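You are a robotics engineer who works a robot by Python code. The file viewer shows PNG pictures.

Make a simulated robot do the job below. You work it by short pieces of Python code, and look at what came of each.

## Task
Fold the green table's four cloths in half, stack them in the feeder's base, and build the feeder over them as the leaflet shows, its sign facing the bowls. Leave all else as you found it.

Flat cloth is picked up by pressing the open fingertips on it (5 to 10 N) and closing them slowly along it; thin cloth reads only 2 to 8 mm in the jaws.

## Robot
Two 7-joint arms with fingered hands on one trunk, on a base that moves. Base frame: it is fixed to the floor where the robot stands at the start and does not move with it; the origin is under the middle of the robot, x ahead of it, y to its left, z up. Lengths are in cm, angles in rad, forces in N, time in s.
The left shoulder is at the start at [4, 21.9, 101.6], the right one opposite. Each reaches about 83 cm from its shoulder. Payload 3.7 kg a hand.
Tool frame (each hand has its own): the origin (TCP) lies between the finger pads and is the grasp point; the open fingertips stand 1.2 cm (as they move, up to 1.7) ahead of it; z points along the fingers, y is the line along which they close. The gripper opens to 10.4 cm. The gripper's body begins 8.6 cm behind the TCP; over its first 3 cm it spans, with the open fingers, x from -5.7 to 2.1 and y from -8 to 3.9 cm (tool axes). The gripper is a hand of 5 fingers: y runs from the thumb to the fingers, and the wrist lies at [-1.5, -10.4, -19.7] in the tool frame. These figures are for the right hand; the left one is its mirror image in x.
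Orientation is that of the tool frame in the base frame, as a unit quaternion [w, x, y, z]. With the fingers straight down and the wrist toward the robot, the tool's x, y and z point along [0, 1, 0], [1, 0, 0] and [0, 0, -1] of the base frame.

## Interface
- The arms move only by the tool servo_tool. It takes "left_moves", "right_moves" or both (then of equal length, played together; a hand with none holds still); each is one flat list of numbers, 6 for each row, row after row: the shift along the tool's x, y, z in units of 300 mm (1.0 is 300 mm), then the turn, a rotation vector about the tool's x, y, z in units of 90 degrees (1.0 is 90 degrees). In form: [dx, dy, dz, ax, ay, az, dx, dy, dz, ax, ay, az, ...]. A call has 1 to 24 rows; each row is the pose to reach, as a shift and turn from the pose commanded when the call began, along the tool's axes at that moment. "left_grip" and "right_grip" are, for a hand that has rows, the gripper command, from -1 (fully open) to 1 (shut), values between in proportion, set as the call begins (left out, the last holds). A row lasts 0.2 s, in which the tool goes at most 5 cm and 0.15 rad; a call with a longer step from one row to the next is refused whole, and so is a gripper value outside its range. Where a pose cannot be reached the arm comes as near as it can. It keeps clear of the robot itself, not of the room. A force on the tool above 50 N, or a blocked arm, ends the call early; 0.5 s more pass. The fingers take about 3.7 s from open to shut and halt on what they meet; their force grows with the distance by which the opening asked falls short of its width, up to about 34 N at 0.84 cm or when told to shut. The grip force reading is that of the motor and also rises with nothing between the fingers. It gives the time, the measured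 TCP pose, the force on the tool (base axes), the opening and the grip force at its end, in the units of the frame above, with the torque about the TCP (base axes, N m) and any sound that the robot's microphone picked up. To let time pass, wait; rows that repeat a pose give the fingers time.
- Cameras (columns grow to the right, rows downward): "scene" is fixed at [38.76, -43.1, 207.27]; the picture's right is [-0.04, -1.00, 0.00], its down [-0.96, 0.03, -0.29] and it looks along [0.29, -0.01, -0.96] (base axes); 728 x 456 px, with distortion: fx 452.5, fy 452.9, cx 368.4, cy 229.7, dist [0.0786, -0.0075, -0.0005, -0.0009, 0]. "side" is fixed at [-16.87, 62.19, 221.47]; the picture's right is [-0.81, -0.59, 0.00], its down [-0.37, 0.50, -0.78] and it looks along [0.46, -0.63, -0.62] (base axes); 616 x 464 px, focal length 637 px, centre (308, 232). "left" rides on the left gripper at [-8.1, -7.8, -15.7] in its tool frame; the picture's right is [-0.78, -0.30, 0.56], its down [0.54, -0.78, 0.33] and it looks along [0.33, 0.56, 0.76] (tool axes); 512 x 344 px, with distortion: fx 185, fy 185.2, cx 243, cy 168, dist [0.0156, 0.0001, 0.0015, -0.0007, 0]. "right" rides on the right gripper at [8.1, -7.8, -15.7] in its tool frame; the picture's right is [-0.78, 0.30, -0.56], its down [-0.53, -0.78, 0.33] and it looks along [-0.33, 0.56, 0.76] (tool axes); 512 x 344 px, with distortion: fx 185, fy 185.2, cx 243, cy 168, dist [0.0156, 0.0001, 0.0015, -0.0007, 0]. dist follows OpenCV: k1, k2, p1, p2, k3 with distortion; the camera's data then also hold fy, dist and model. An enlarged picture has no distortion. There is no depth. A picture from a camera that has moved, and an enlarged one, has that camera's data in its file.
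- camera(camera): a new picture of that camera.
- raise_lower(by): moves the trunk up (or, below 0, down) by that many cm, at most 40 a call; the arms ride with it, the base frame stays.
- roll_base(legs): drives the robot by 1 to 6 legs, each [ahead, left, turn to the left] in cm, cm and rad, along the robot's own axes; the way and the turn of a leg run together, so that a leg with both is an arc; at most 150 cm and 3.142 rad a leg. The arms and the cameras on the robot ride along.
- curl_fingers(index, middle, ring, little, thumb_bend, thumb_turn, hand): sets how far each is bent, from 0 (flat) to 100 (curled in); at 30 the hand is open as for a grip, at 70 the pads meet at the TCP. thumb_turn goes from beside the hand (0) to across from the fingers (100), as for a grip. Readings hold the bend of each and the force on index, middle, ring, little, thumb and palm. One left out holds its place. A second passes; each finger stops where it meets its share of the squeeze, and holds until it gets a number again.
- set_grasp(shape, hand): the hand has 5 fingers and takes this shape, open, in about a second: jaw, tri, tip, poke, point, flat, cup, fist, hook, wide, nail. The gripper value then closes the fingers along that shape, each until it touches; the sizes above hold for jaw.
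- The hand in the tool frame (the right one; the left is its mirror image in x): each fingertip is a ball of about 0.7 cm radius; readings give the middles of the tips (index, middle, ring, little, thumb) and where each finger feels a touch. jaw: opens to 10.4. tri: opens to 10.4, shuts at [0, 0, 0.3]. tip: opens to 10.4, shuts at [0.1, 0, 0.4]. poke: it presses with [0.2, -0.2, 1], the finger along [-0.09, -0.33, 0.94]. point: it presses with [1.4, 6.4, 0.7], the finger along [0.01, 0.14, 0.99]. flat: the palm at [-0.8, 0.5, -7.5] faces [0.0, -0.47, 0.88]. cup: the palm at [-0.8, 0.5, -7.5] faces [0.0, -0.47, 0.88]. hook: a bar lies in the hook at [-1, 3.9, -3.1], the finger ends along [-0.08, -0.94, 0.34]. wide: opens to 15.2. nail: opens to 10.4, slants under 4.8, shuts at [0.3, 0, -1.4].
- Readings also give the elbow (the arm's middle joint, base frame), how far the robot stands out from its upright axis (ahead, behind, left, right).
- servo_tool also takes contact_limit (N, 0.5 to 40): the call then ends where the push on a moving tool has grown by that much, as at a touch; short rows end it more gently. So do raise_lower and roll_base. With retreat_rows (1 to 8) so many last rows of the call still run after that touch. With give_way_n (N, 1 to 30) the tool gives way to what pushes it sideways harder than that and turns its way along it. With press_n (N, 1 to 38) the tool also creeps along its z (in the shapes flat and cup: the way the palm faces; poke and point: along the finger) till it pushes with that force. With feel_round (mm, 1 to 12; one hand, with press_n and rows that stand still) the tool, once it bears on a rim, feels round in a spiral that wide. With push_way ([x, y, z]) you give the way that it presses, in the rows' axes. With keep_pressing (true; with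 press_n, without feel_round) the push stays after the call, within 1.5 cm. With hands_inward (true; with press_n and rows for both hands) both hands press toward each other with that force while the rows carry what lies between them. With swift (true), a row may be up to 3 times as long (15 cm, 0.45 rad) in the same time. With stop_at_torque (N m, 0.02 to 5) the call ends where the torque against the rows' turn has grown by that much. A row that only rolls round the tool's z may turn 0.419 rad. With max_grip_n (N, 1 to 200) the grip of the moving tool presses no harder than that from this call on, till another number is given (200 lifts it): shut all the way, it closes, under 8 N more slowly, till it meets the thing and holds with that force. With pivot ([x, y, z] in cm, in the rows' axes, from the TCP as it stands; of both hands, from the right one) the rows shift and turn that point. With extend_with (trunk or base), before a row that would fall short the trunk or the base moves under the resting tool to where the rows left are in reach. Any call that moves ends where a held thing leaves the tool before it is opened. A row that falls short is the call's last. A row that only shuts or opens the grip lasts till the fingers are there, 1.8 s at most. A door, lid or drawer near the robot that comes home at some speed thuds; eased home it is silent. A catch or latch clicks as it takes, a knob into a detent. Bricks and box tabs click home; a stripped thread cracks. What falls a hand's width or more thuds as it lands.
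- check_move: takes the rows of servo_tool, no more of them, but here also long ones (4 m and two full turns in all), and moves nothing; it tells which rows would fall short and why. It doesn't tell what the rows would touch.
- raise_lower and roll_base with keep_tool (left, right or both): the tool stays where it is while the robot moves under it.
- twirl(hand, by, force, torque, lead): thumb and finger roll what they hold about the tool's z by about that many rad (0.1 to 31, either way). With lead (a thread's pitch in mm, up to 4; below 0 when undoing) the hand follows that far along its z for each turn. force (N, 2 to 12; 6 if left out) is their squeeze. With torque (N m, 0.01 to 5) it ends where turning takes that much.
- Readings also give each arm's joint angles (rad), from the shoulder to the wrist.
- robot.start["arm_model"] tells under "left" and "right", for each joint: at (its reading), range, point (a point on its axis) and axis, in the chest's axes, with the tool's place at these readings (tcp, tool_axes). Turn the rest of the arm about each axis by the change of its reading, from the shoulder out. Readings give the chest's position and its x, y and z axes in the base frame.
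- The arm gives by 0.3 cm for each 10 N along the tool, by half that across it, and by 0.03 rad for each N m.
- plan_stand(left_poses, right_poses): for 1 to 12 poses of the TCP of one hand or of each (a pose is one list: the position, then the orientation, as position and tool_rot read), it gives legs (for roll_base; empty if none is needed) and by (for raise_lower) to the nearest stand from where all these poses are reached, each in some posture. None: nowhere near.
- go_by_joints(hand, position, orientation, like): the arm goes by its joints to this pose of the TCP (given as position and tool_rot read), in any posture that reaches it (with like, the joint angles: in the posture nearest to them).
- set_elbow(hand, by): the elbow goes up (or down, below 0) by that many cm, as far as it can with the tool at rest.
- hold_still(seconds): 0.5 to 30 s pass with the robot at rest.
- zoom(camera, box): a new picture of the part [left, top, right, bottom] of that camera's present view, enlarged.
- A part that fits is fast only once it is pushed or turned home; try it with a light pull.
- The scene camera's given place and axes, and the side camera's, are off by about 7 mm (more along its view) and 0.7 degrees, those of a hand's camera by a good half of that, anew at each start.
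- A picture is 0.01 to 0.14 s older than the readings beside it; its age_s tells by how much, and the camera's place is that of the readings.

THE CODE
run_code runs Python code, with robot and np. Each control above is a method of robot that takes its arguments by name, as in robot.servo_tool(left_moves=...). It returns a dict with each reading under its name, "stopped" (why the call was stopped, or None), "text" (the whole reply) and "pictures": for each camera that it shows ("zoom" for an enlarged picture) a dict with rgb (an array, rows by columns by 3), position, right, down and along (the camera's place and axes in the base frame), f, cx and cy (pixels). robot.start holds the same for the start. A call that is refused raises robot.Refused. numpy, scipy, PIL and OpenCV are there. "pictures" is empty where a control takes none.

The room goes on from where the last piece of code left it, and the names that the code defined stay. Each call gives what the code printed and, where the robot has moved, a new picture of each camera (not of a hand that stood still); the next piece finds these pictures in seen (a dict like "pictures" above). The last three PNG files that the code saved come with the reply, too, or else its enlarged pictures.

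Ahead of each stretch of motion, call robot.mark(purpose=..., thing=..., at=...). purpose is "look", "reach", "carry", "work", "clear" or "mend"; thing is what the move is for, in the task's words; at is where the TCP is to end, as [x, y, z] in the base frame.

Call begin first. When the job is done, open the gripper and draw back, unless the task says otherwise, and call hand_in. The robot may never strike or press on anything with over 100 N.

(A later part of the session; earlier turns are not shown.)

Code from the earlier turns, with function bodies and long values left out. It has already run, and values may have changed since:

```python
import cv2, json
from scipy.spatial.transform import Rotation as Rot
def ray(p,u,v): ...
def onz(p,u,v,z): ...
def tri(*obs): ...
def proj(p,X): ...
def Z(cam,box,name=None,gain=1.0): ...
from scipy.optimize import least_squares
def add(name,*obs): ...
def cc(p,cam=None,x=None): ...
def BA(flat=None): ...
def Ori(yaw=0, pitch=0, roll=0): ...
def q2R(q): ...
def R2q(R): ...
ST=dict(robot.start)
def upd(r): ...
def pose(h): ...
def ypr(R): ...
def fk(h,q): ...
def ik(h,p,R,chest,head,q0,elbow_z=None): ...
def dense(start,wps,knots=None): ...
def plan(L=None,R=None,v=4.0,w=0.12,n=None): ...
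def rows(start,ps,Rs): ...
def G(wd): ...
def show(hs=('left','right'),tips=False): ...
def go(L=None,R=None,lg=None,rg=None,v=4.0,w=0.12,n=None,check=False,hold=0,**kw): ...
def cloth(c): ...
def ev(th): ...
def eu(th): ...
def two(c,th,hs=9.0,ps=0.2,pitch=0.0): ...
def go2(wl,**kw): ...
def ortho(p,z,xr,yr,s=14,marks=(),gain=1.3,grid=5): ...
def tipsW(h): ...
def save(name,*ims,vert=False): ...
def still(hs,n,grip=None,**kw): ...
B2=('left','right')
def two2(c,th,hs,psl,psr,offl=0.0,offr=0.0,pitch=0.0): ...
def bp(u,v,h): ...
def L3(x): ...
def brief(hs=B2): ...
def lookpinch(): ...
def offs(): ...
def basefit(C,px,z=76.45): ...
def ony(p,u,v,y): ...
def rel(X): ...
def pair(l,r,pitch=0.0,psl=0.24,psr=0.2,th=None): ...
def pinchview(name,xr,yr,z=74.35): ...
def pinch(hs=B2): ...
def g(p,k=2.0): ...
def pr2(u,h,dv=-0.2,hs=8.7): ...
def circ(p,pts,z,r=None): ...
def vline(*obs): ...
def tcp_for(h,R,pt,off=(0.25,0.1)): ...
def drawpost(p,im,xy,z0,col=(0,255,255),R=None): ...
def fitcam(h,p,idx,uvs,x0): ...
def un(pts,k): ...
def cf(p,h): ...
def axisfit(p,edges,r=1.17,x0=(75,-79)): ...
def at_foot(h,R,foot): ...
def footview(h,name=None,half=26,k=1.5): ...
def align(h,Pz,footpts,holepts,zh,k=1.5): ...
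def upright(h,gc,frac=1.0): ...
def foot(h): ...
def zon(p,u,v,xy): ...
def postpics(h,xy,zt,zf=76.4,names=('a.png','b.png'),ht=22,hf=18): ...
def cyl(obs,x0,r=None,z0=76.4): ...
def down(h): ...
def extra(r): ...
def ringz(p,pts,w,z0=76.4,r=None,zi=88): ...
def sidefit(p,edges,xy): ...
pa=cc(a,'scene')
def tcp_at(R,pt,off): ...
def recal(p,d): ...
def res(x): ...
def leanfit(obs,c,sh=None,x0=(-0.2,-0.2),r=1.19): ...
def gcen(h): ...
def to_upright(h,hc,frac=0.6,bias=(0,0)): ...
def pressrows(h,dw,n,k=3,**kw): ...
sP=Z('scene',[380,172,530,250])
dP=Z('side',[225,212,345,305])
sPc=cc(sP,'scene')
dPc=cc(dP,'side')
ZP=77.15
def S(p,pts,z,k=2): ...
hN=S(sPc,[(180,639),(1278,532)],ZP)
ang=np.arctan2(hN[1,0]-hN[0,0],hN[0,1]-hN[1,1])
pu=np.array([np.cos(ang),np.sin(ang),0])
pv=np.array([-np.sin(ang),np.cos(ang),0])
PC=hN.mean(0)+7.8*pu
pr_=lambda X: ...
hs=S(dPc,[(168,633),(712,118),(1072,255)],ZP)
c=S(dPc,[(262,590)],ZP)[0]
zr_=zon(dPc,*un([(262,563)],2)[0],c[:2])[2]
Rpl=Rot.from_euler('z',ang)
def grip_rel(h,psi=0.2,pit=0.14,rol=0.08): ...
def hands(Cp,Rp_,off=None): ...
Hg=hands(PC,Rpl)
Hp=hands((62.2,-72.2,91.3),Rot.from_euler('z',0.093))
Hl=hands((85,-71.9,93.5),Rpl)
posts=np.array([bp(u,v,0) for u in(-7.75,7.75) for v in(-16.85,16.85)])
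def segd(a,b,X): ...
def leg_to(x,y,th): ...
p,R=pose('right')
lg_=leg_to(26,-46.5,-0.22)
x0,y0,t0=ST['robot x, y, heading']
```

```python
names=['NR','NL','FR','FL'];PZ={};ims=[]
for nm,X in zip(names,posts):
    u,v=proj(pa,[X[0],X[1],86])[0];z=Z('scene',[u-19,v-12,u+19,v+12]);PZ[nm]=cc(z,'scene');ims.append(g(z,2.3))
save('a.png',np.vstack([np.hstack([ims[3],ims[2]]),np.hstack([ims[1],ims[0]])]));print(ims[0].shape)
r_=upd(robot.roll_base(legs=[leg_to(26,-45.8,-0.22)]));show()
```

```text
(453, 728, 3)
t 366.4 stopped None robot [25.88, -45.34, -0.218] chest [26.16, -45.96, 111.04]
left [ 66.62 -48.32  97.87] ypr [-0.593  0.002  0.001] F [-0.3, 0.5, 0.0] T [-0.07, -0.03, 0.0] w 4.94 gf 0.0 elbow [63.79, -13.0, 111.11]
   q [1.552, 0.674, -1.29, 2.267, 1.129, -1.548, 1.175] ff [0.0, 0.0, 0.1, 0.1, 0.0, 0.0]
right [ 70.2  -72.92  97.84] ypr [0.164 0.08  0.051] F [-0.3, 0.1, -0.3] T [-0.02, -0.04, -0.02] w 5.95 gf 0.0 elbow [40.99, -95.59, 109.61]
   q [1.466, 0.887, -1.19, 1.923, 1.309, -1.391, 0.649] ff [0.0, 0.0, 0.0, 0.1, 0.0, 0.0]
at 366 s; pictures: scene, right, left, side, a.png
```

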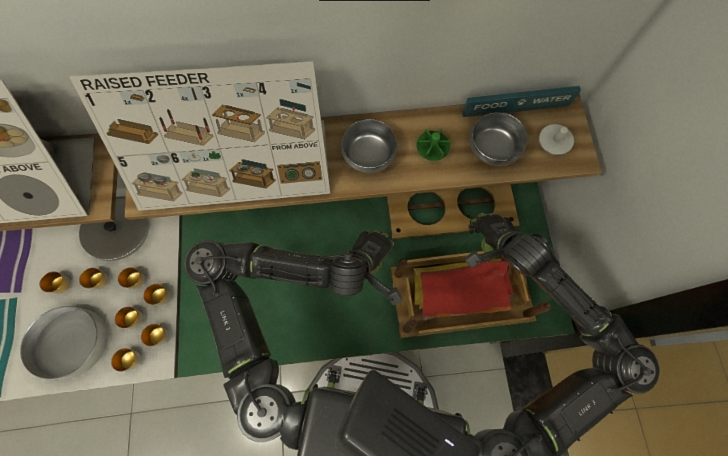

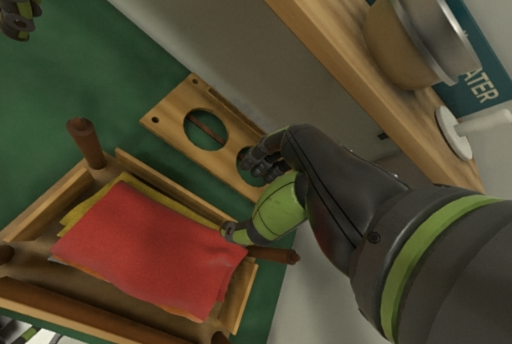

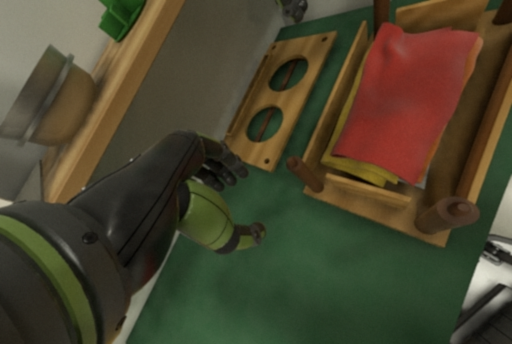

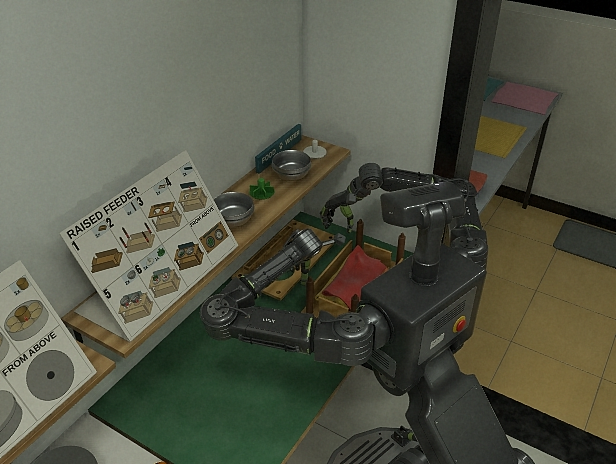

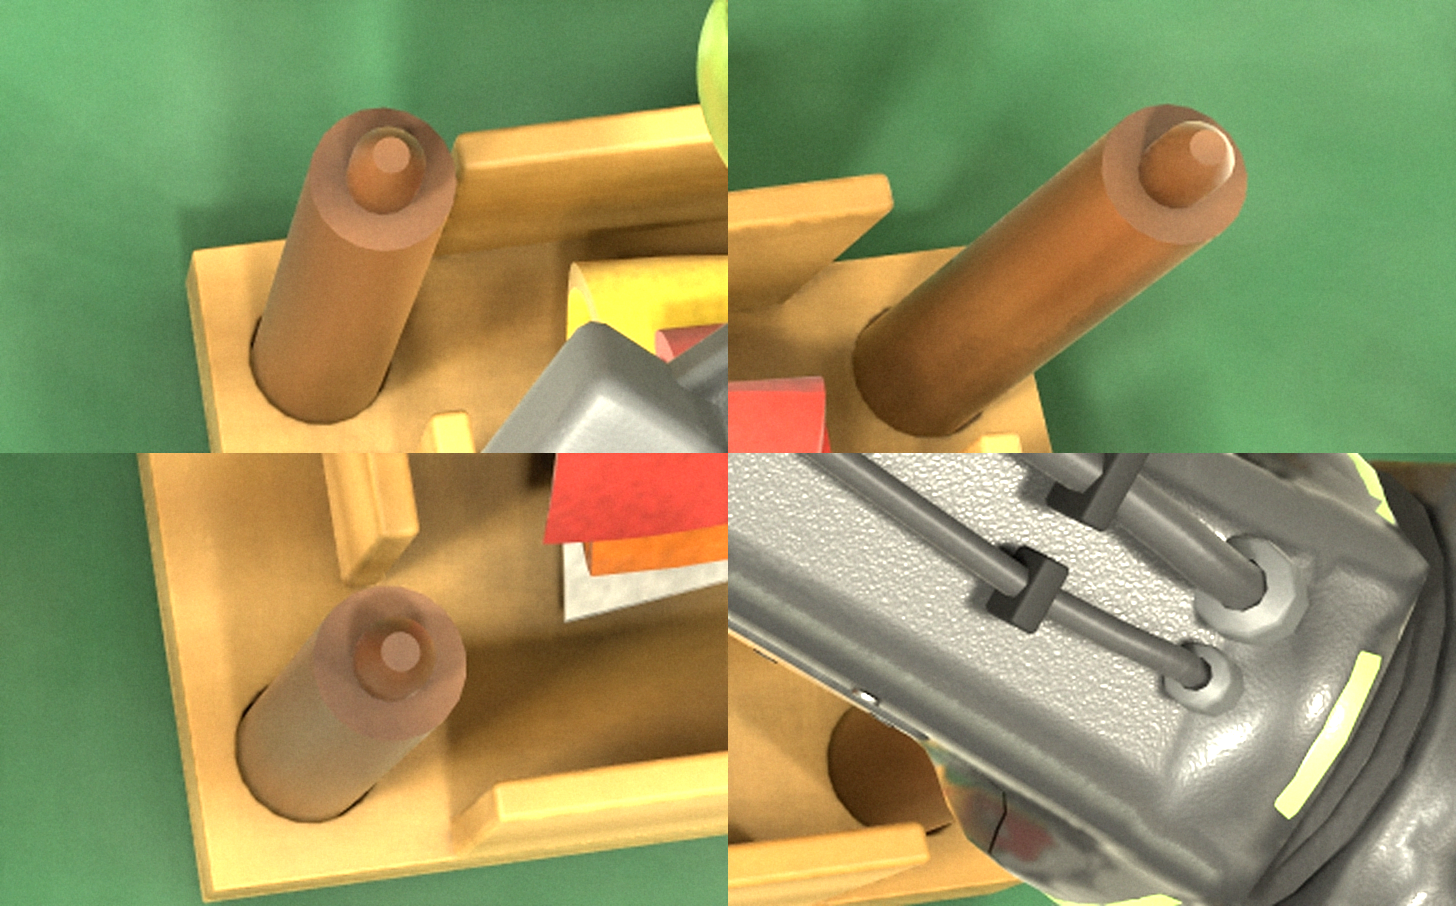

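```python
X=posts[0];u,v=proj(pa,[X[0],X[1],86])[0];z=Z('scene',[u-19,v-12,u+19,v+12],'a.png',2.3);PZ['NR']=cc(z,'scene')
PIN={'FL':onz(PZ['FL'],391.5,154.5,91.3),'FR':onz(PZ['FR'],1207-728,147.5,91.3),'NL':onz(PZ['NL'],400.5,651.5-453,91.3)}
for k,i in (('FL',3),('FR',2),('NL',1)):print(k,PIN[k],PIN[k]-posts[i])
print('rims',circ(PZ['FL'],[(262,317),(250,350),(258,390),(285,415),(320,424),(360,412),(390,372)],76.45),circ(PZ['NL'],[(265,235),(241,265),(236,300),(255,345),(300,369),(345,360),(374,335)],76.45),circ(PZ['FR'],[(160,308),(130,335),(125,375),(150,418),(200,437),(240,428),(255,413)],76.45))
offs={'left':np.array([-0.6,-0.45,0.35]),'right':np.array([-0.3,-0.4,-0.12])}
Hg=hands(PC,Rpl,offs)
def shifted(H,d): return ((H['left'][0]+d,H['left'][1]),(H['right'][0]+d,H['right'][1]))
App=[shifted(Hg,np.array(d)) for d in ((-7.5,0,19.5),(-4,0,13),(-1.2,0,7.5),(0,0,4))]
App[0]=((App[0][0][0]+[0,2,0],Ori(-0.3,0.08,-0.05)),(App[0][1][0]+[0,1.5,0],App[0][1][1]))
go2(App+[shifted(Hg,np.zeros(3))],check=True)
```

```text
FL [ 68.238 -54.766  91.3  ] [-0.12  -0.052  0.   ]
FR [ 71.306 -88.343  91.3  ] [-0.18  -0.075  0.   ]
NL [ 52.716 -56.209  91.3  ] [-0.208 -0.056  0.   ]
rims (array([ 68.343, -54.661,   1.261]), np.float64(0.027211509453182625)) (array([ 52.863, -56.112,   1.269]), np.float64(0.023499817795040512)) (array([ 71.472, -88.365,   1.282]), np.float64(0.024367913085173276))
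13 rows; every row is in reach
left fingertips at the last pose, as now bent (base frame): [[83.5, -65.1, 76.3], [83.8, -63.3, 76.1], [84.1, -61.7, 76.4], [84.6, -60.1, 77.4], [77.3, -63.6, 77.2]]
right fingertips at the last pose, as now bent (base frame): [[85.3, -79.5, 75.7], [85.8, -81.2, 75.6], [86.2, -82.7, 75.9], [87.0, -84.3, 76.9], [78.3, -82.1, 76.8]]
at 366 s; pictures: scene, side, a.png
```

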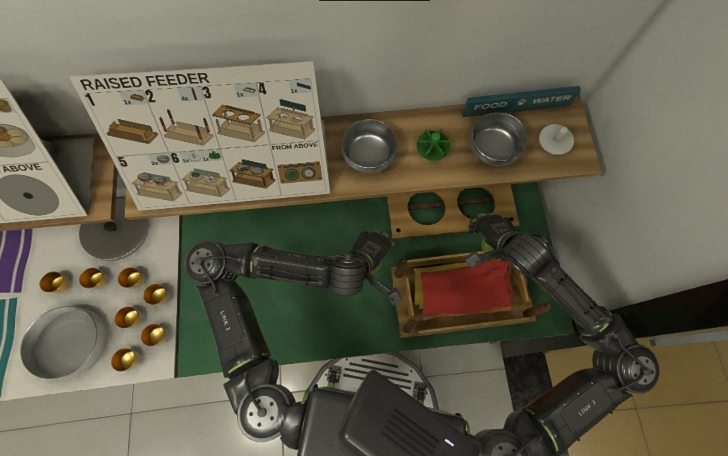

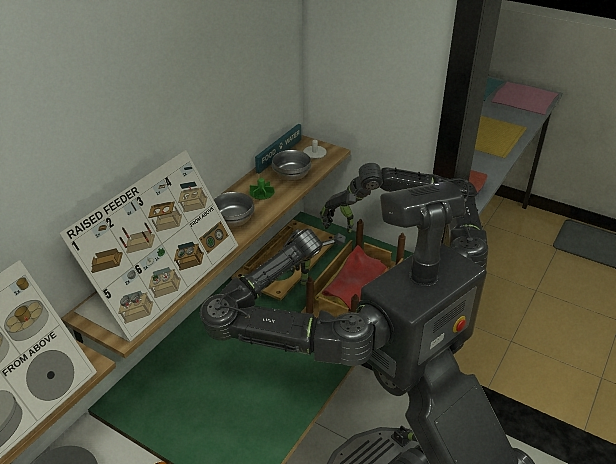

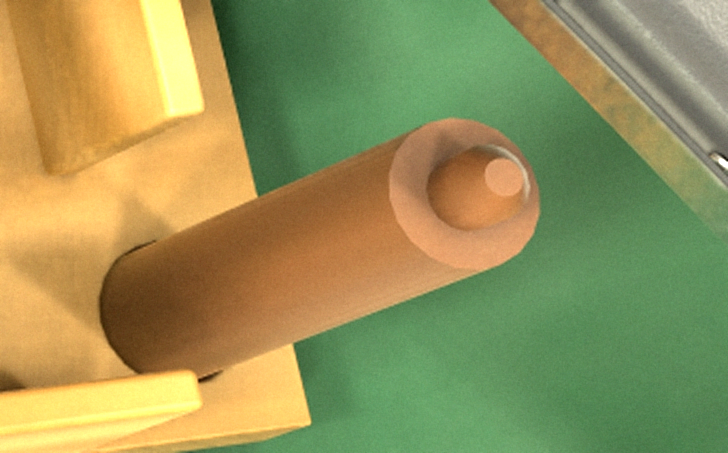

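```python
PIN['NR']=onz(PZ['NR'],503.5,177.5,91.3);print(PIN['NR'],PIN['NR']-posts[0])
print([round(np.linalg.norm(PIN[a_]-PIN[b_]),2) for a_,b_ in (('NL','NR'),('FL','FR'),('NL','FL'),('NR','FR'),('NL','FR'),('NR','FL'))])
robot.mark(purpose='reach',thing='top plate',at=[82.1,-81.1,76.6])
go2(App,lg=G(6.0),rg=G(6.0),v=3.3,hold=1);show()
def wide(h,X,hw,hh,nm,gain=2.4):
    p=cf(robot.camera(camera=h)['pictures'][h],h);u,v=proj(p,X)[0];u=np.clip(u,hw,512-hw);v=np.clip(v,hh,344-hh)
    z=Z(h,[u-hw,v-hh,u+hw,v+hh]);save(nm,cv2.resize(g(z,gain),None,fx=2.5,fy=2.5,interpolation=cv2.INTER_CUBIC));return cf(z,h)
wl=wide('left',PC+pv*3-pu*4,110,74,'a.png');wr=wide('right',PC-pv*3-pu*4,110,74,'b.png')
```

```text
[ 55.99 -89.95  91.3 ] [-0.063 -0.243  0.   ]
[np.float64(33.9), np.float64(33.72), np.float64(15.59), np.float64(15.4), np.float64(37.12), np.float64(37.26)]
t 370.5 stopped None robot [25.89, -45.34, -0.218] chest [26.2, -46.08, 111.12]
left [ 80.46 -64.01  81.09] ypr [-0.131  0.14  -0.08 ] F [-0.5, 0.1, -0.2] T [-0.03, -0.08, 0.0] w 5.81 gf 0.0 elbow [64.79, -31.7, 103.8]
   q [1.333, 0.072, -1.508, 1.21, 0.864, -1.304, 1.328] ff [0.1, 0.0, 0.0, 0.0, 0.0, 0.0]
right [ 81.98 -81.09  80.59] ypr [0.27  0.14  0.082] F [-0.5, 0.3, -0.1] T [-0.06, -0.08, -0.03] w 5.95 gf 0.1 elbow [46.19, -90.29, 102.7]
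   q [1.223, 0.628, -1.236, 1.107, 1.368, -1.052, -0.051] ff [0.0, 0.0, 0.0, 0.1, 0.0, 0.2]
at 371 s; pictures: scene, right, left, side, a.png, b.png
```

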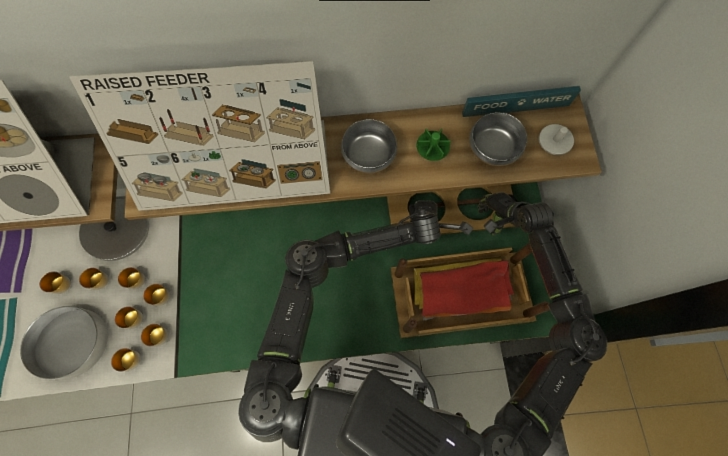

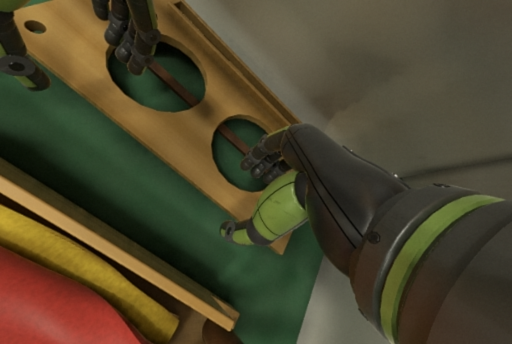

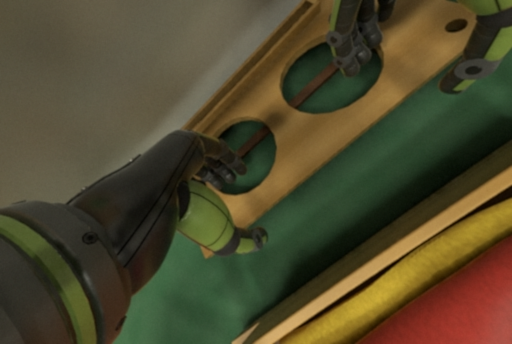

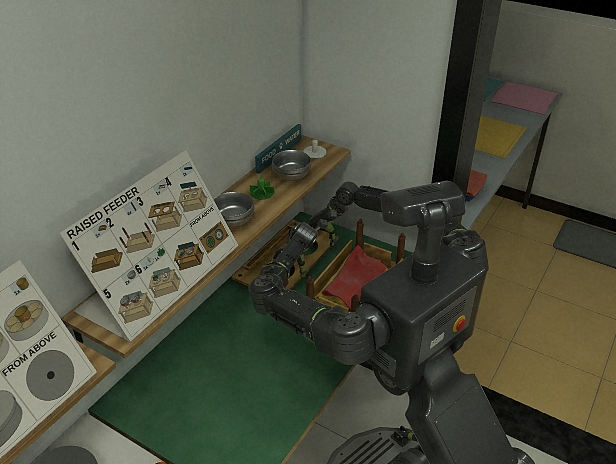

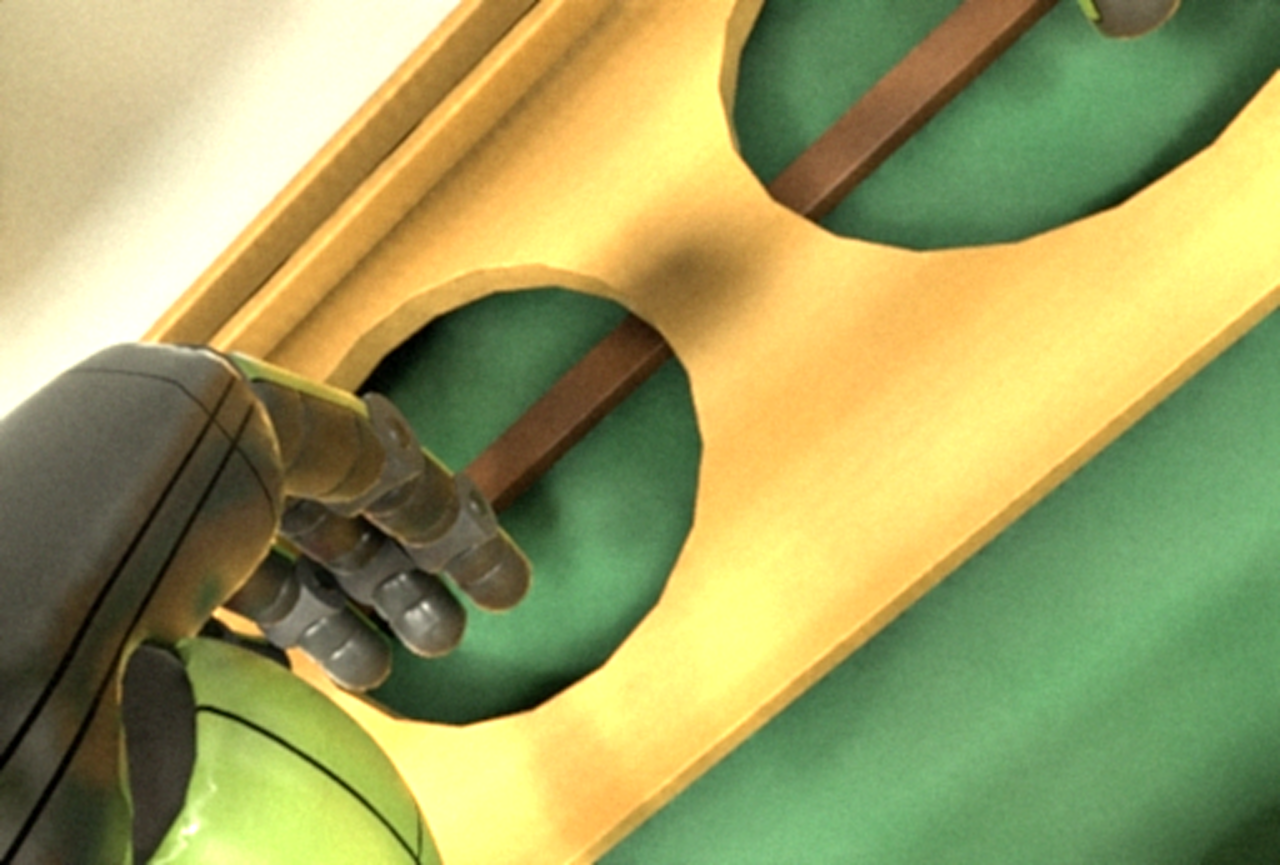

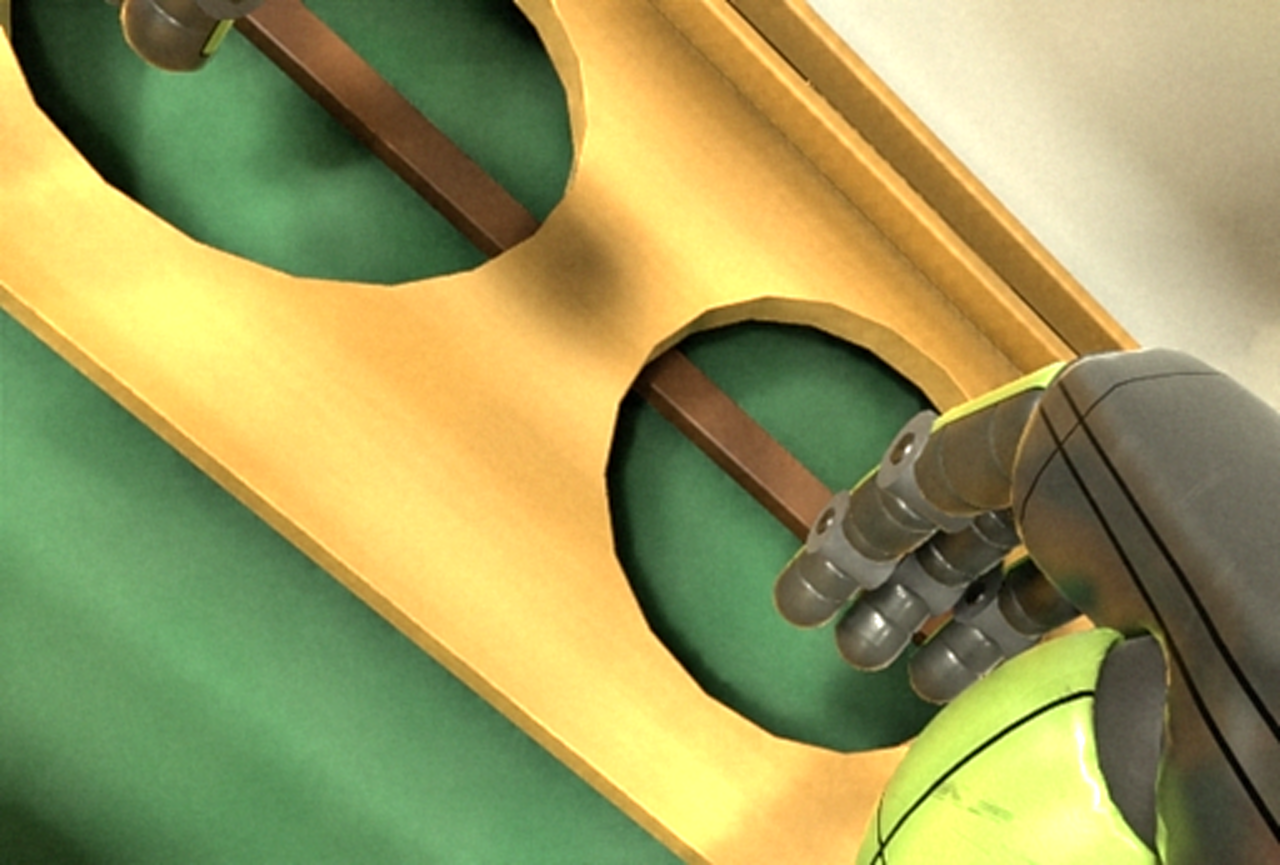

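```python
def platefit(p,feats,x0,full=False,k=2.5):
    def res(x):
        R=Rot.from_euler('ZYX',[x[3],x[4] if full else 0,x[5] if full else 0]);n=R.apply([0,0,1.]);o_=[]
        for kind,par,pts in feats:
            for u,v in un(pts,k):
                o,d=ray(p,u,v);dz=par[3] if len(par)>3 else 0
                X=o+d*((x[:3]+n*dz-o)@n)/(d@n);q=R.inv().apply(X-x[:3])
                if kind=='c':o_.append(np.hypot(q[0]-par[0],q[1]-par[1])-par[2])
                elif kind=='u':o_.append(q[0]-par[0])
                elif kind=='v':o_.append(q[1]-par[0])
                elif kind=='p':o_+= [q[0]-par[0],q[1]-par[1]]
        return o_
    s=least_squares(res,x0);print(s.x,'res',np.abs(s.fun).max().round(3));return s.x
HLc=(-1.45,7.54,5.78);HRc=(-1.45,-7.54,5.78)
fL=[('c',HLc,[(362,336),(420,295),(480,269),(538,264),(598,280),(660,331),(690,380),(703,444),(693,524),(660,602),(607,664),(537,708),(462,726),(392,716)]),('c',HRc,[(718,80),(738,150),(775,201),(838,236),(920,252),(1018,243),(1115,209),(1212,146)]),('u',(-9.95,),[(567,862),(900,600),(1275,287)])]
fR=[('c',HRc,[(935,360),(880,322),(828,302),(768,296),(708,311),(655,348),(619,405),(604,475),(615,555),(650,630),(707,692),(775,735),(848,753)]),('c',HLc,[(38,105),(105,182),(198,241),(296,276),(390,286),(472,270),(536,233),(588,130),(582,55)]),('u',(-9.95,),[(3,286),(350,570),(708,862)])]
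xL=platefit(wl,fL,[*PC,ang]);xR=platefit(wr,fR,[*PC,ang])
platefit(wl,fL,[*PC,ang,0,0],True);platefit(wr,fR,[*PC,ang,0,0],True)
print(xL[:3]-PC,xR[:3]-PC)
for h in B2:
    q,e,pts=ik(h,*pose(h),np.array(ST['chest position']),-0.218,np.array(ST[h+'_joint angles']));print(h,pts[3],pts[5],segd(pts[3],pts[5],posts))
```

```text
[ 89.909 -72.289  77.308   0.069] res 0.142
[ 90.01  -71.768  76.948   0.072] res 0.073
[ 89.792 -72.289  77.517   0.053   0.013  -0.036] res 0.128
[ 89.971 -71.775  77.013   0.077   0.006   0.009] res 0.066
[-0.478 -0.741  0.158] [-0.377 -0.22  -0.202]
left [ 65.109 -31.839 103.652] [ 73.303 -59.959 101.894] 11.439740015836236
right [ 46.464 -90.369 102.625] [ 75.482 -86.123 101.394] 10.379533433903138
at 371 s; pictures: none, as the robot has not moved
```

```python
offs={'left':xL[:3]-PC+[0,0,0.05],'right':xR[:3]-PC}
Hg=hands(PC,Rpl,offs)
r_=go2([shifted(Hg,np.array([0,0,2.0])),shifted(Hg,np.zeros(3))],n=6,lg=G(7.4),rg=G(7.4),hold=1,contact_limit=4);show()
if not r_['stopped']:
    still(B2,4,grip=G(3.8),max_grip_n=12)
    still(B2,5,grip=1.0,max_grip_n=30);show(tips=True)
    for h in B2:print(h,tipsW(h)[:,2]-(PC[2]+offs[h][2]-0.6))
```

```text
t 372.7 stopped None robot [25.89, -45.34, -0.218] chest [26.21, -46.08, 111.12]
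left [ 80.79 -64.28  76.86] ypr [-0.129  0.14  -0.08 ] F [-0.7, -0.1, 0.1] T [0.01, -0.09, 0.02] w 7.1 gf 0.0 elbow [64.01, -32.51, 101.61]
   q [1.262, 0.042, -1.531, 1.122, 0.812, -1.225, 1.319] ff [0.0, 0.0, 0.1, 0.1, 0.0, 0.0]
right [ 82.09 -81.07  76.45] ypr [0.27  0.14  0.082] F [-0.2, 0.3, -0.1] T [-0.06, -0.03, -0.02] w 7.31 gf 0.0 elbow [46.4, -89.31, 100.81]
   q [1.159, 0.592, -1.232, 1.035, 1.356, -0.983, -0.099] ff [0.0, 0.1, 0.0, 0.0, 0.1, 0.1]
t 376.5 stopped None robot [25.89, -45.35, -0.218] chest [26.2, -46.09, 111.12]
left [ 80.79 -64.32  76.86] ypr [-0.138  0.138 -0.082] F [-0.3, -1.4, 0.2] T [-0.11, -0.13, -0.29] w 2.46 gf 29.4 elbow [63.98, -32.4, 101.6]
   q [1.262, 0.044, -1.531, 1.126, 0.81, -1.22, 1.314] ff [13.8, 6.6, 3.8, 3.4, 25.9, 0.0]
   tips [[-0.45, 2.01, 0.33], [1.11, 2.05, 0.27], [2.68, 2.46, 0.04], [4.18, 3.41, -1.34], [-0.12, -1.9, 0.24]]
right [ 82.05 -80.99  76.46] ypr [0.279 0.14  0.083] F [-1.6, 1.5, -0.1] T [-0.04, -0.06, 0.25] w 2.5 gf 30.2 elbow [46.4, -89.31, 100.81]
   q [1.159, 0.592, -1.23, 1.033, 1.361, -0.983, -0.112] ff [13.1, 5.7, 4.1, 3.7, 26.6, 0.0]
   tips [[0.52, 1.98, 0.35], [-1.13, 1.83, 0.28], [-2.76, 2.5, -0.1], [-4.21, 3.45, -1.23], [0.0, -2.03, 0.21]]
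left [-0.464 -0.536 -0.493  0.617  0.135]
right [-0.467 -0.512 -0.364  0.499  0.188]
at 377 s; pictures: scene, right, left, side
```

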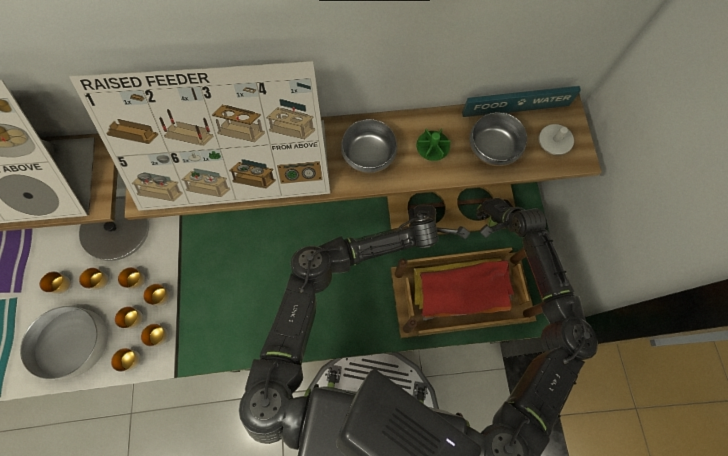

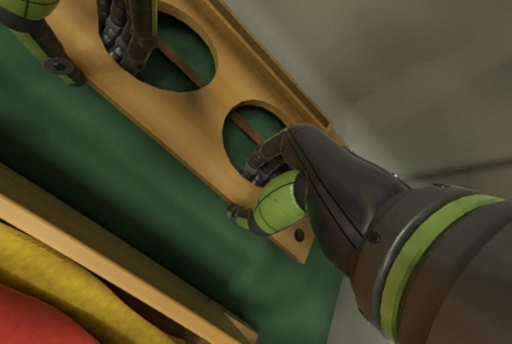

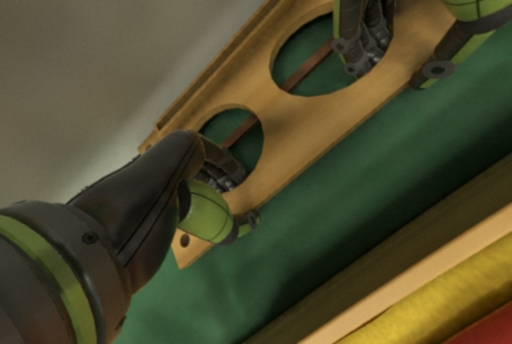

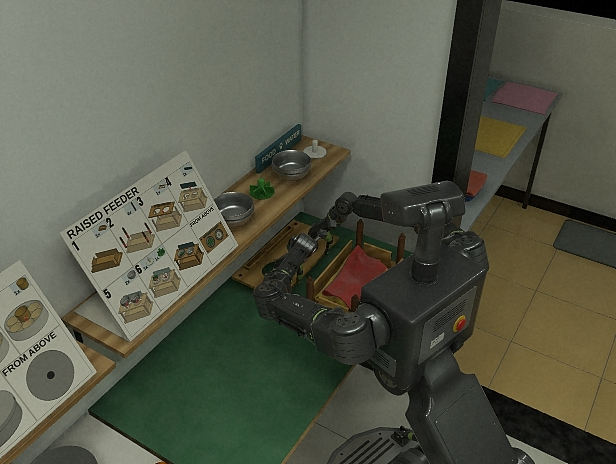

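```python
robot.mark(purpose='carry',thing='top plate',at=[56.3,-81.5,91.5])
r_=go2([shifted(Hg,np.array([-0.2,0,1.2])),shifted(Hg,np.array([-1.0,0,3.5]))],n=5,hold=2);show(tips=True)
dP=Z('side',[225,205,345,298]);save('c.png',cv2.resize(g(dP,2.2),None,fx=2,fy=2,interpolation=cv2.INTER_CUBIC))
wl=wide('left',PC+[0,0,3.5]+pv*0-pu*2,130,87,'a.png');wr=wide('right',PC+[0,0,3.5]-pv*0-pu*2,130,87,'b.png')
```

```text
STOPPED stopped in row 5 (left hand): the held thing left the tool; the commanded pose is now the measured one
t 377.8 stopped stopped in row 5 (left hand): the held thing left the tool; the commanded pose is now the measured one robot [25.89, -45.34, -0.218] chest [26.16, -46.08, 110.96]
left [ 79.83 -64.24  80.27] ypr [-0.12   0.137 -0.079] F [-0.6, 0.1, -0.2] T [-0.01, -0.08, 0.0] w 1.12 gf 0.0 elbow [64.71, -31.82, 103.31]
   q [1.323, 0.066, -1.52, 1.222, 0.848, -1.307, 1.361] ff [0.0, 0.0, 0.1, 0.1, 0.0, 0.0]
   tips [[-0.62, 1.14, 0.3], [1.11, 0.98, 0.23], [2.66, 1.74, 0.03], [4.23, 2.83, -1.22], [-0.1, 0.11, -0.24]]
right [ 81.12 -80.99  79.88] ypr [0.257 0.137 0.076] F [-0.4, 0.2, -0.3] T [-0.03, -0.06, -0.03] w 1.18 gf 0.1 elbow [45.4, -90.99, 102.51]
   q [1.218, 0.661, -1.267, 1.166, 1.358, -1.026, 0.002] ff [0.0, 0.0, 0.1, 0.0, 0.1, 0.0]
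   tips [[0.71, 1.11, 0.24], [-1.16, 0.94, 0.14], [-2.69, 1.71, -0.07], [-4.17, 2.67, -1.13], [0.07, 0.07, -0.3]]
at 378 s; pictures: scene, right, left, side, c.png, a.png, b.png
```

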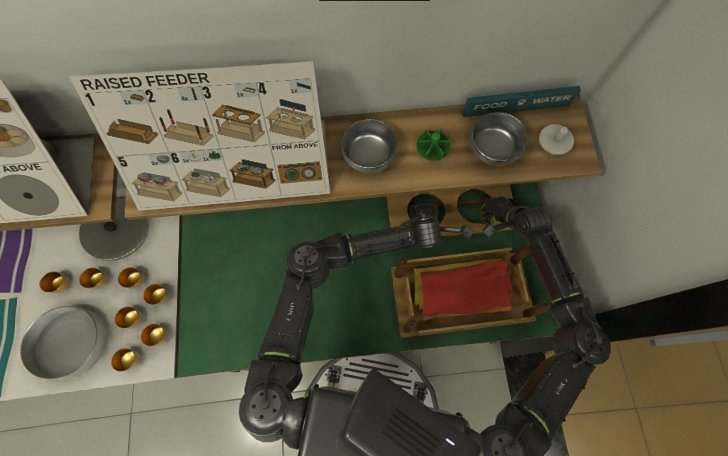

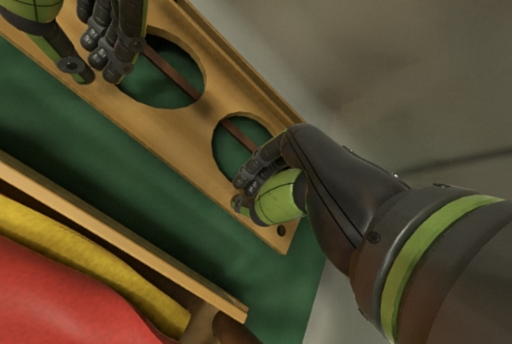

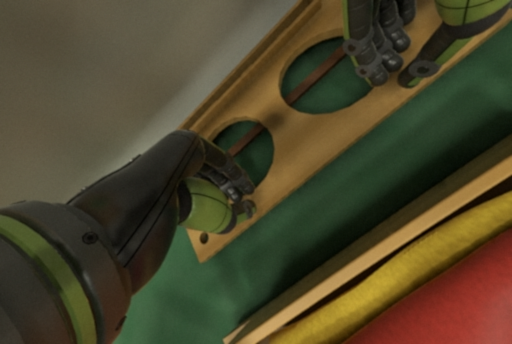

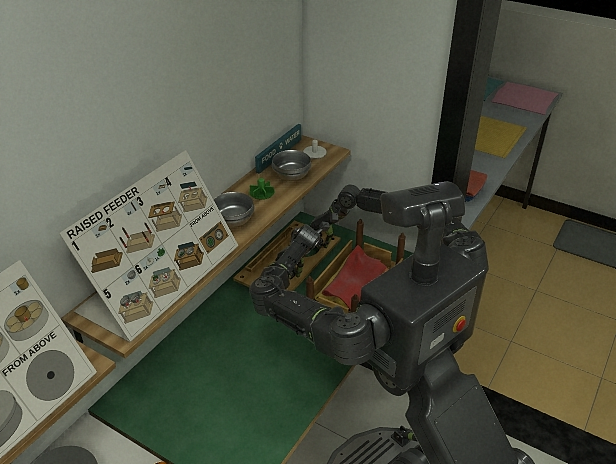

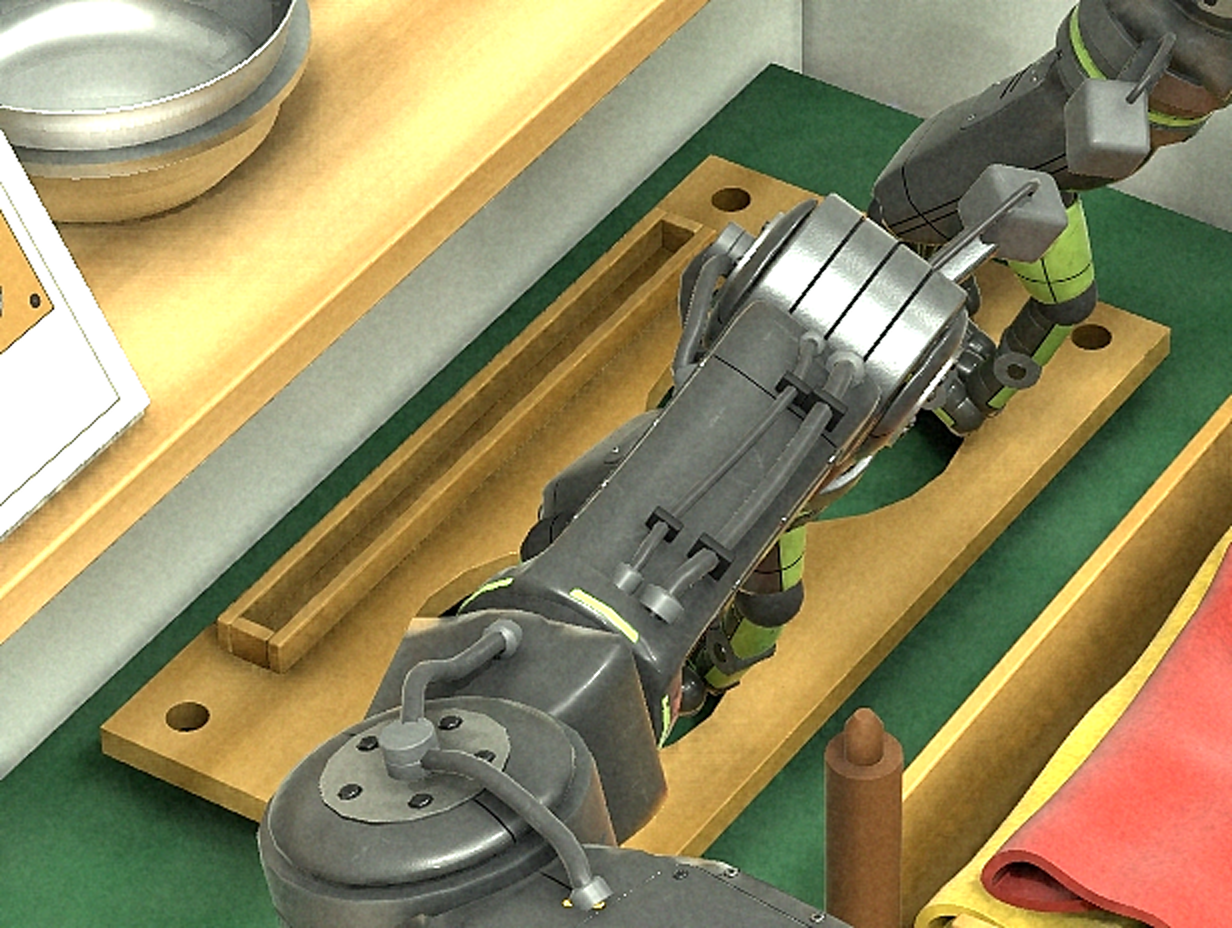

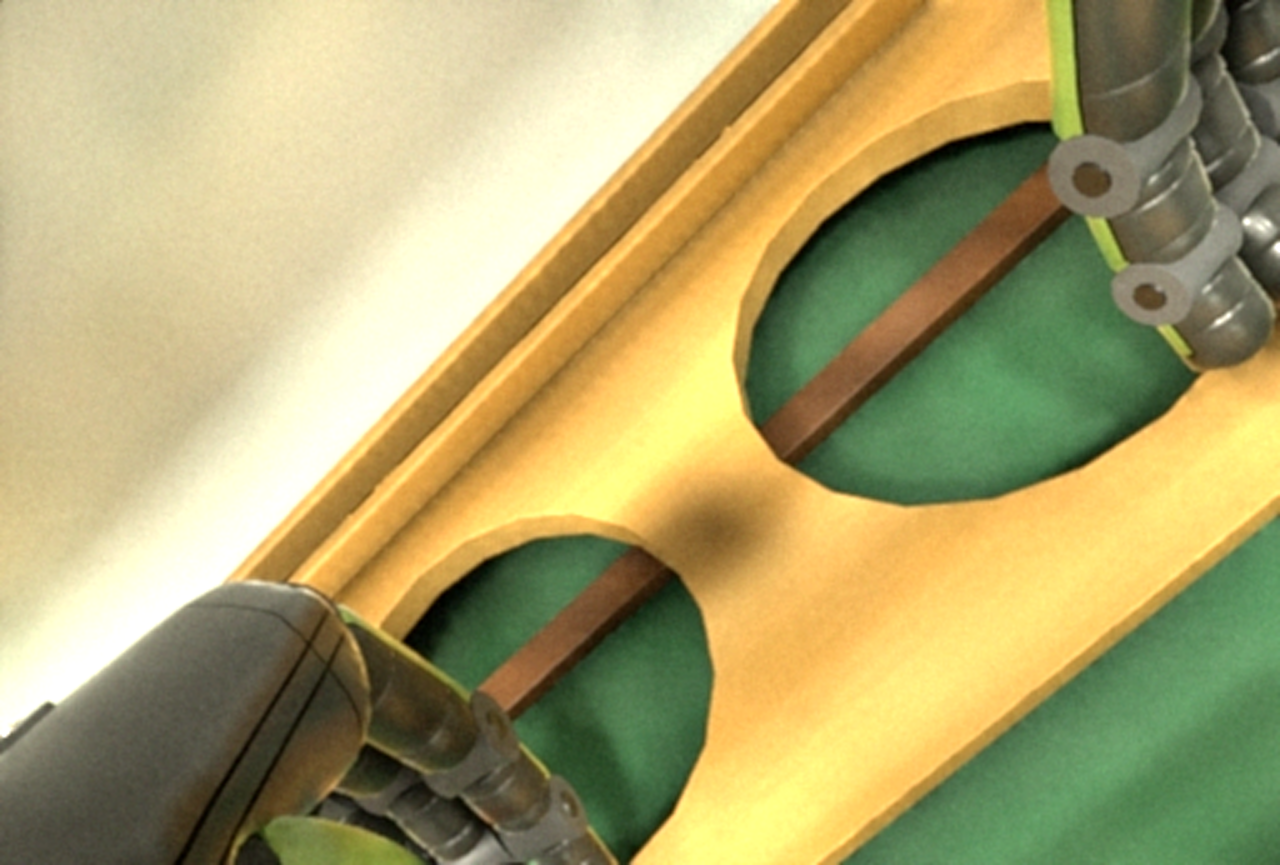

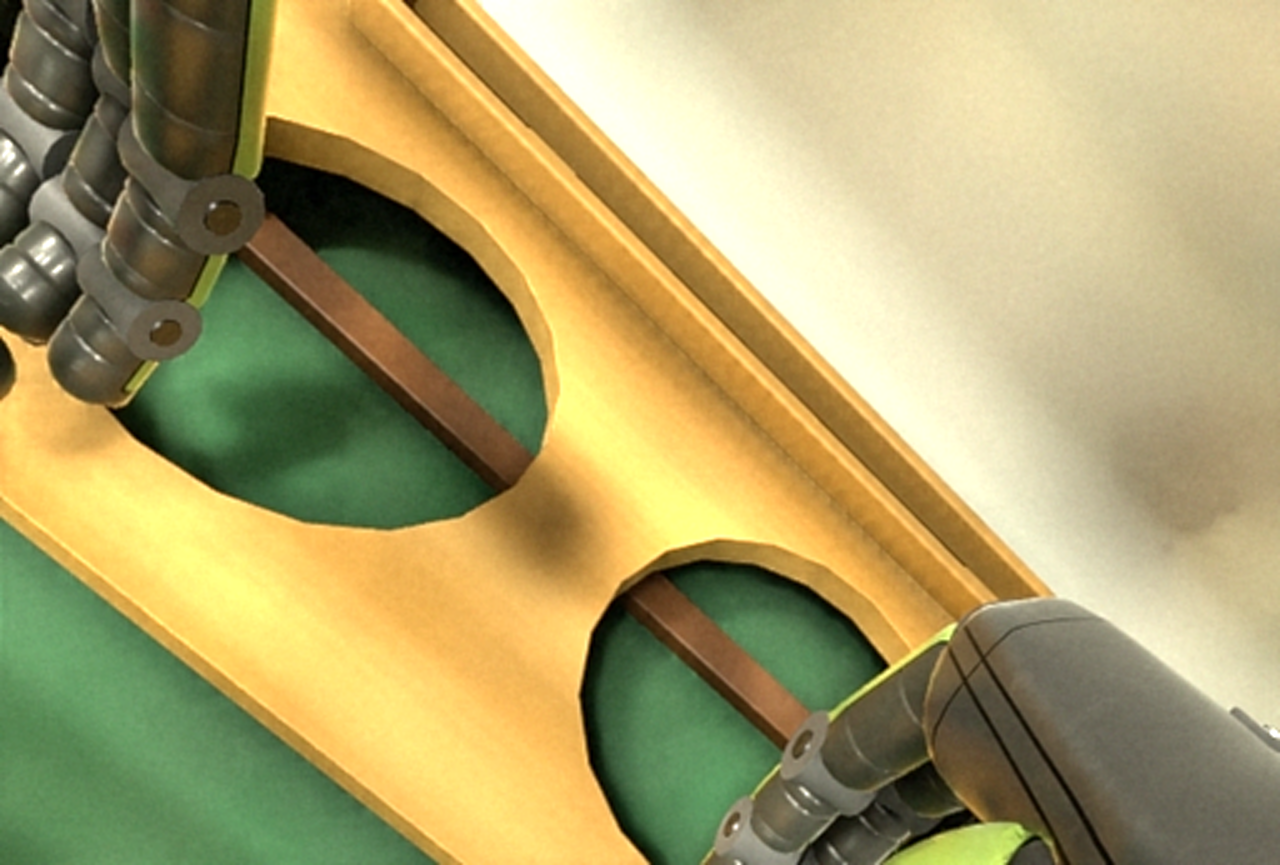

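```python
fL=[('c',HLc,[(415,578),(470,538),(520,518),(572,514),(620,526),(672,568),(700,615),(716,678),(706,745),(672,822)]),('c',HRc,[(1030,80),(950,100),(865,145),(795,205),(745,285),(734,355),(748,420),(778,460),(835,492),(905,507),(992,499),(1085,467),(1170,410)]),('u',(-9.95,),[(848,862),(1060,680),(1275,490)])]
fR=[('c',HRc,[(870,598),(828,563),(778,543),(722,539),(665,552),(620,585),(592,632),(579,695),(588,765),(615,828)]),('c',HLc,[(140,440),(215,492),(305,523),(390,531),(462,518),(515,488),(560,400),(550,330),(520,262),(470,203),(410,160),(340,130),(270,117)]),('u',(-9.95,),[(3,493),(220,672),(448,862)])]
xL=platefit(wl,fL,[*PC,ang]);xR=platefit(wr,fR,[*PC,ang])
platefit(wl,fL,[*PC,ang,0,0],True);platefit(wr,fR,[*PC,ang,0,0],True)
dPc=cc(dP,'side');hs=S(dPc,[(187,716),(731,199),(1091,337)],ZP);print(hs)
PC2=(hs[0]+hs[2])/2+[0,-0.1,0];ang2=np.arctan2(hs[1,0]-hs[0,0],hs[0,1]-hs[1,1]);print(PC2,ang2,xL[:3]-PC2,xR[:3]-PC2)
def grip_rel(h):
    s=1 if h=='left' else -1;psi=0.22 if h=='left' else 0.13
    d=np.array([np.cos(psi),-s*np.sin(psi),0]);H=np.array([-1.45,s*7.54,0]);t2=8.5/np.cos(psi)
    mid=H-d*(5.77+t2)/2;n=np.array([-d[1],d[0],0])
    return mid+s*0.25*n+[0,0,-0.6+0.26],Ori(-s*psi,-0.105,0)
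Rpl=Rot.from_euler('z',ang2);H_=hands(PC2,Rpl);pins=np.array(list(PIN.values()))
for h in B2:
    for ez in (102,111):
        q,e,pts=ik(h,*H_[h],np.array(ST['chest position']),-0.218,np.array(ST[h+'_joint angles']),elbow_z=ez);print(h,q.round(2),round(e,2),pts[3].round(1),pts[5].round(1),round(segd(pts[3],pts[5],pins),1))
    print(H_[h][0],'cam',H_[h][0]+H_[h][1].apply([8.1*(1 if h=='right' else -1),-7.8,-15.7]))
sP=Z('scene',[380,190,570,310]);save('a.png',cv2.resize(g(sP,1.8),None,fx=2,fy=2,interpolation=cv2.INTER_CUBIC))
```

```text
[ 88.711 -72.083  77.615   0.075] res 0.27
[ 88.931 -71.694  77.13    0.069] res 0.172
[ 88.491 -72.036  77.953   0.081   0.028   0.013] res 0.201
[ 88.99  -71.673  77.047   0.067  -0.012  -0.003] res 0.16
[[ 96.046 -53.854  77.15 ]
 [ 98.383 -87.653  77.15 ]
 [ 82.805 -88.688  77.15 ]]
[ 89.426 -71.371  77.15 ] 0.06903455213862442 [-0.715 -0.711  0.465] [-0.494 -0.322 -0.02 ]
left [ 1.29  0.1  -1.71  1.35  0.56 -1.28  1.57] 0.0 [ 64.9 -30.9 102. ] [ 68.3 -59.2  95.3] 5.0
left [ 1.61 -0.03 -2.18  1.35  0.87 -1.04  1.87] 0.0 [ 65.3 -34.6 111. ] [ 68.3 -59.2  95.3] 5.8
[ 80.339 -62.613  76.81 ] cam [ 69.825 -69.207  91.606]
right [ 1.17  0.78 -1.45  1.37  1.11 -0.63  0.31] 0.0 [ 42.4 -93.4 102. ] [ 69.6 -84.6  95.3] 5.8
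right [ 1.61  0.7  -2.19  1.37  1.25 -0.29  0.62] 0.0 [ 46.  -92.3 111. ] [ 69.6 -84.6  95.3] 5.8
[ 81.519 -80.656  76.81 ] cam [ 70.7   -74.575  91.606]
at 378 s; pictures: a.png
```

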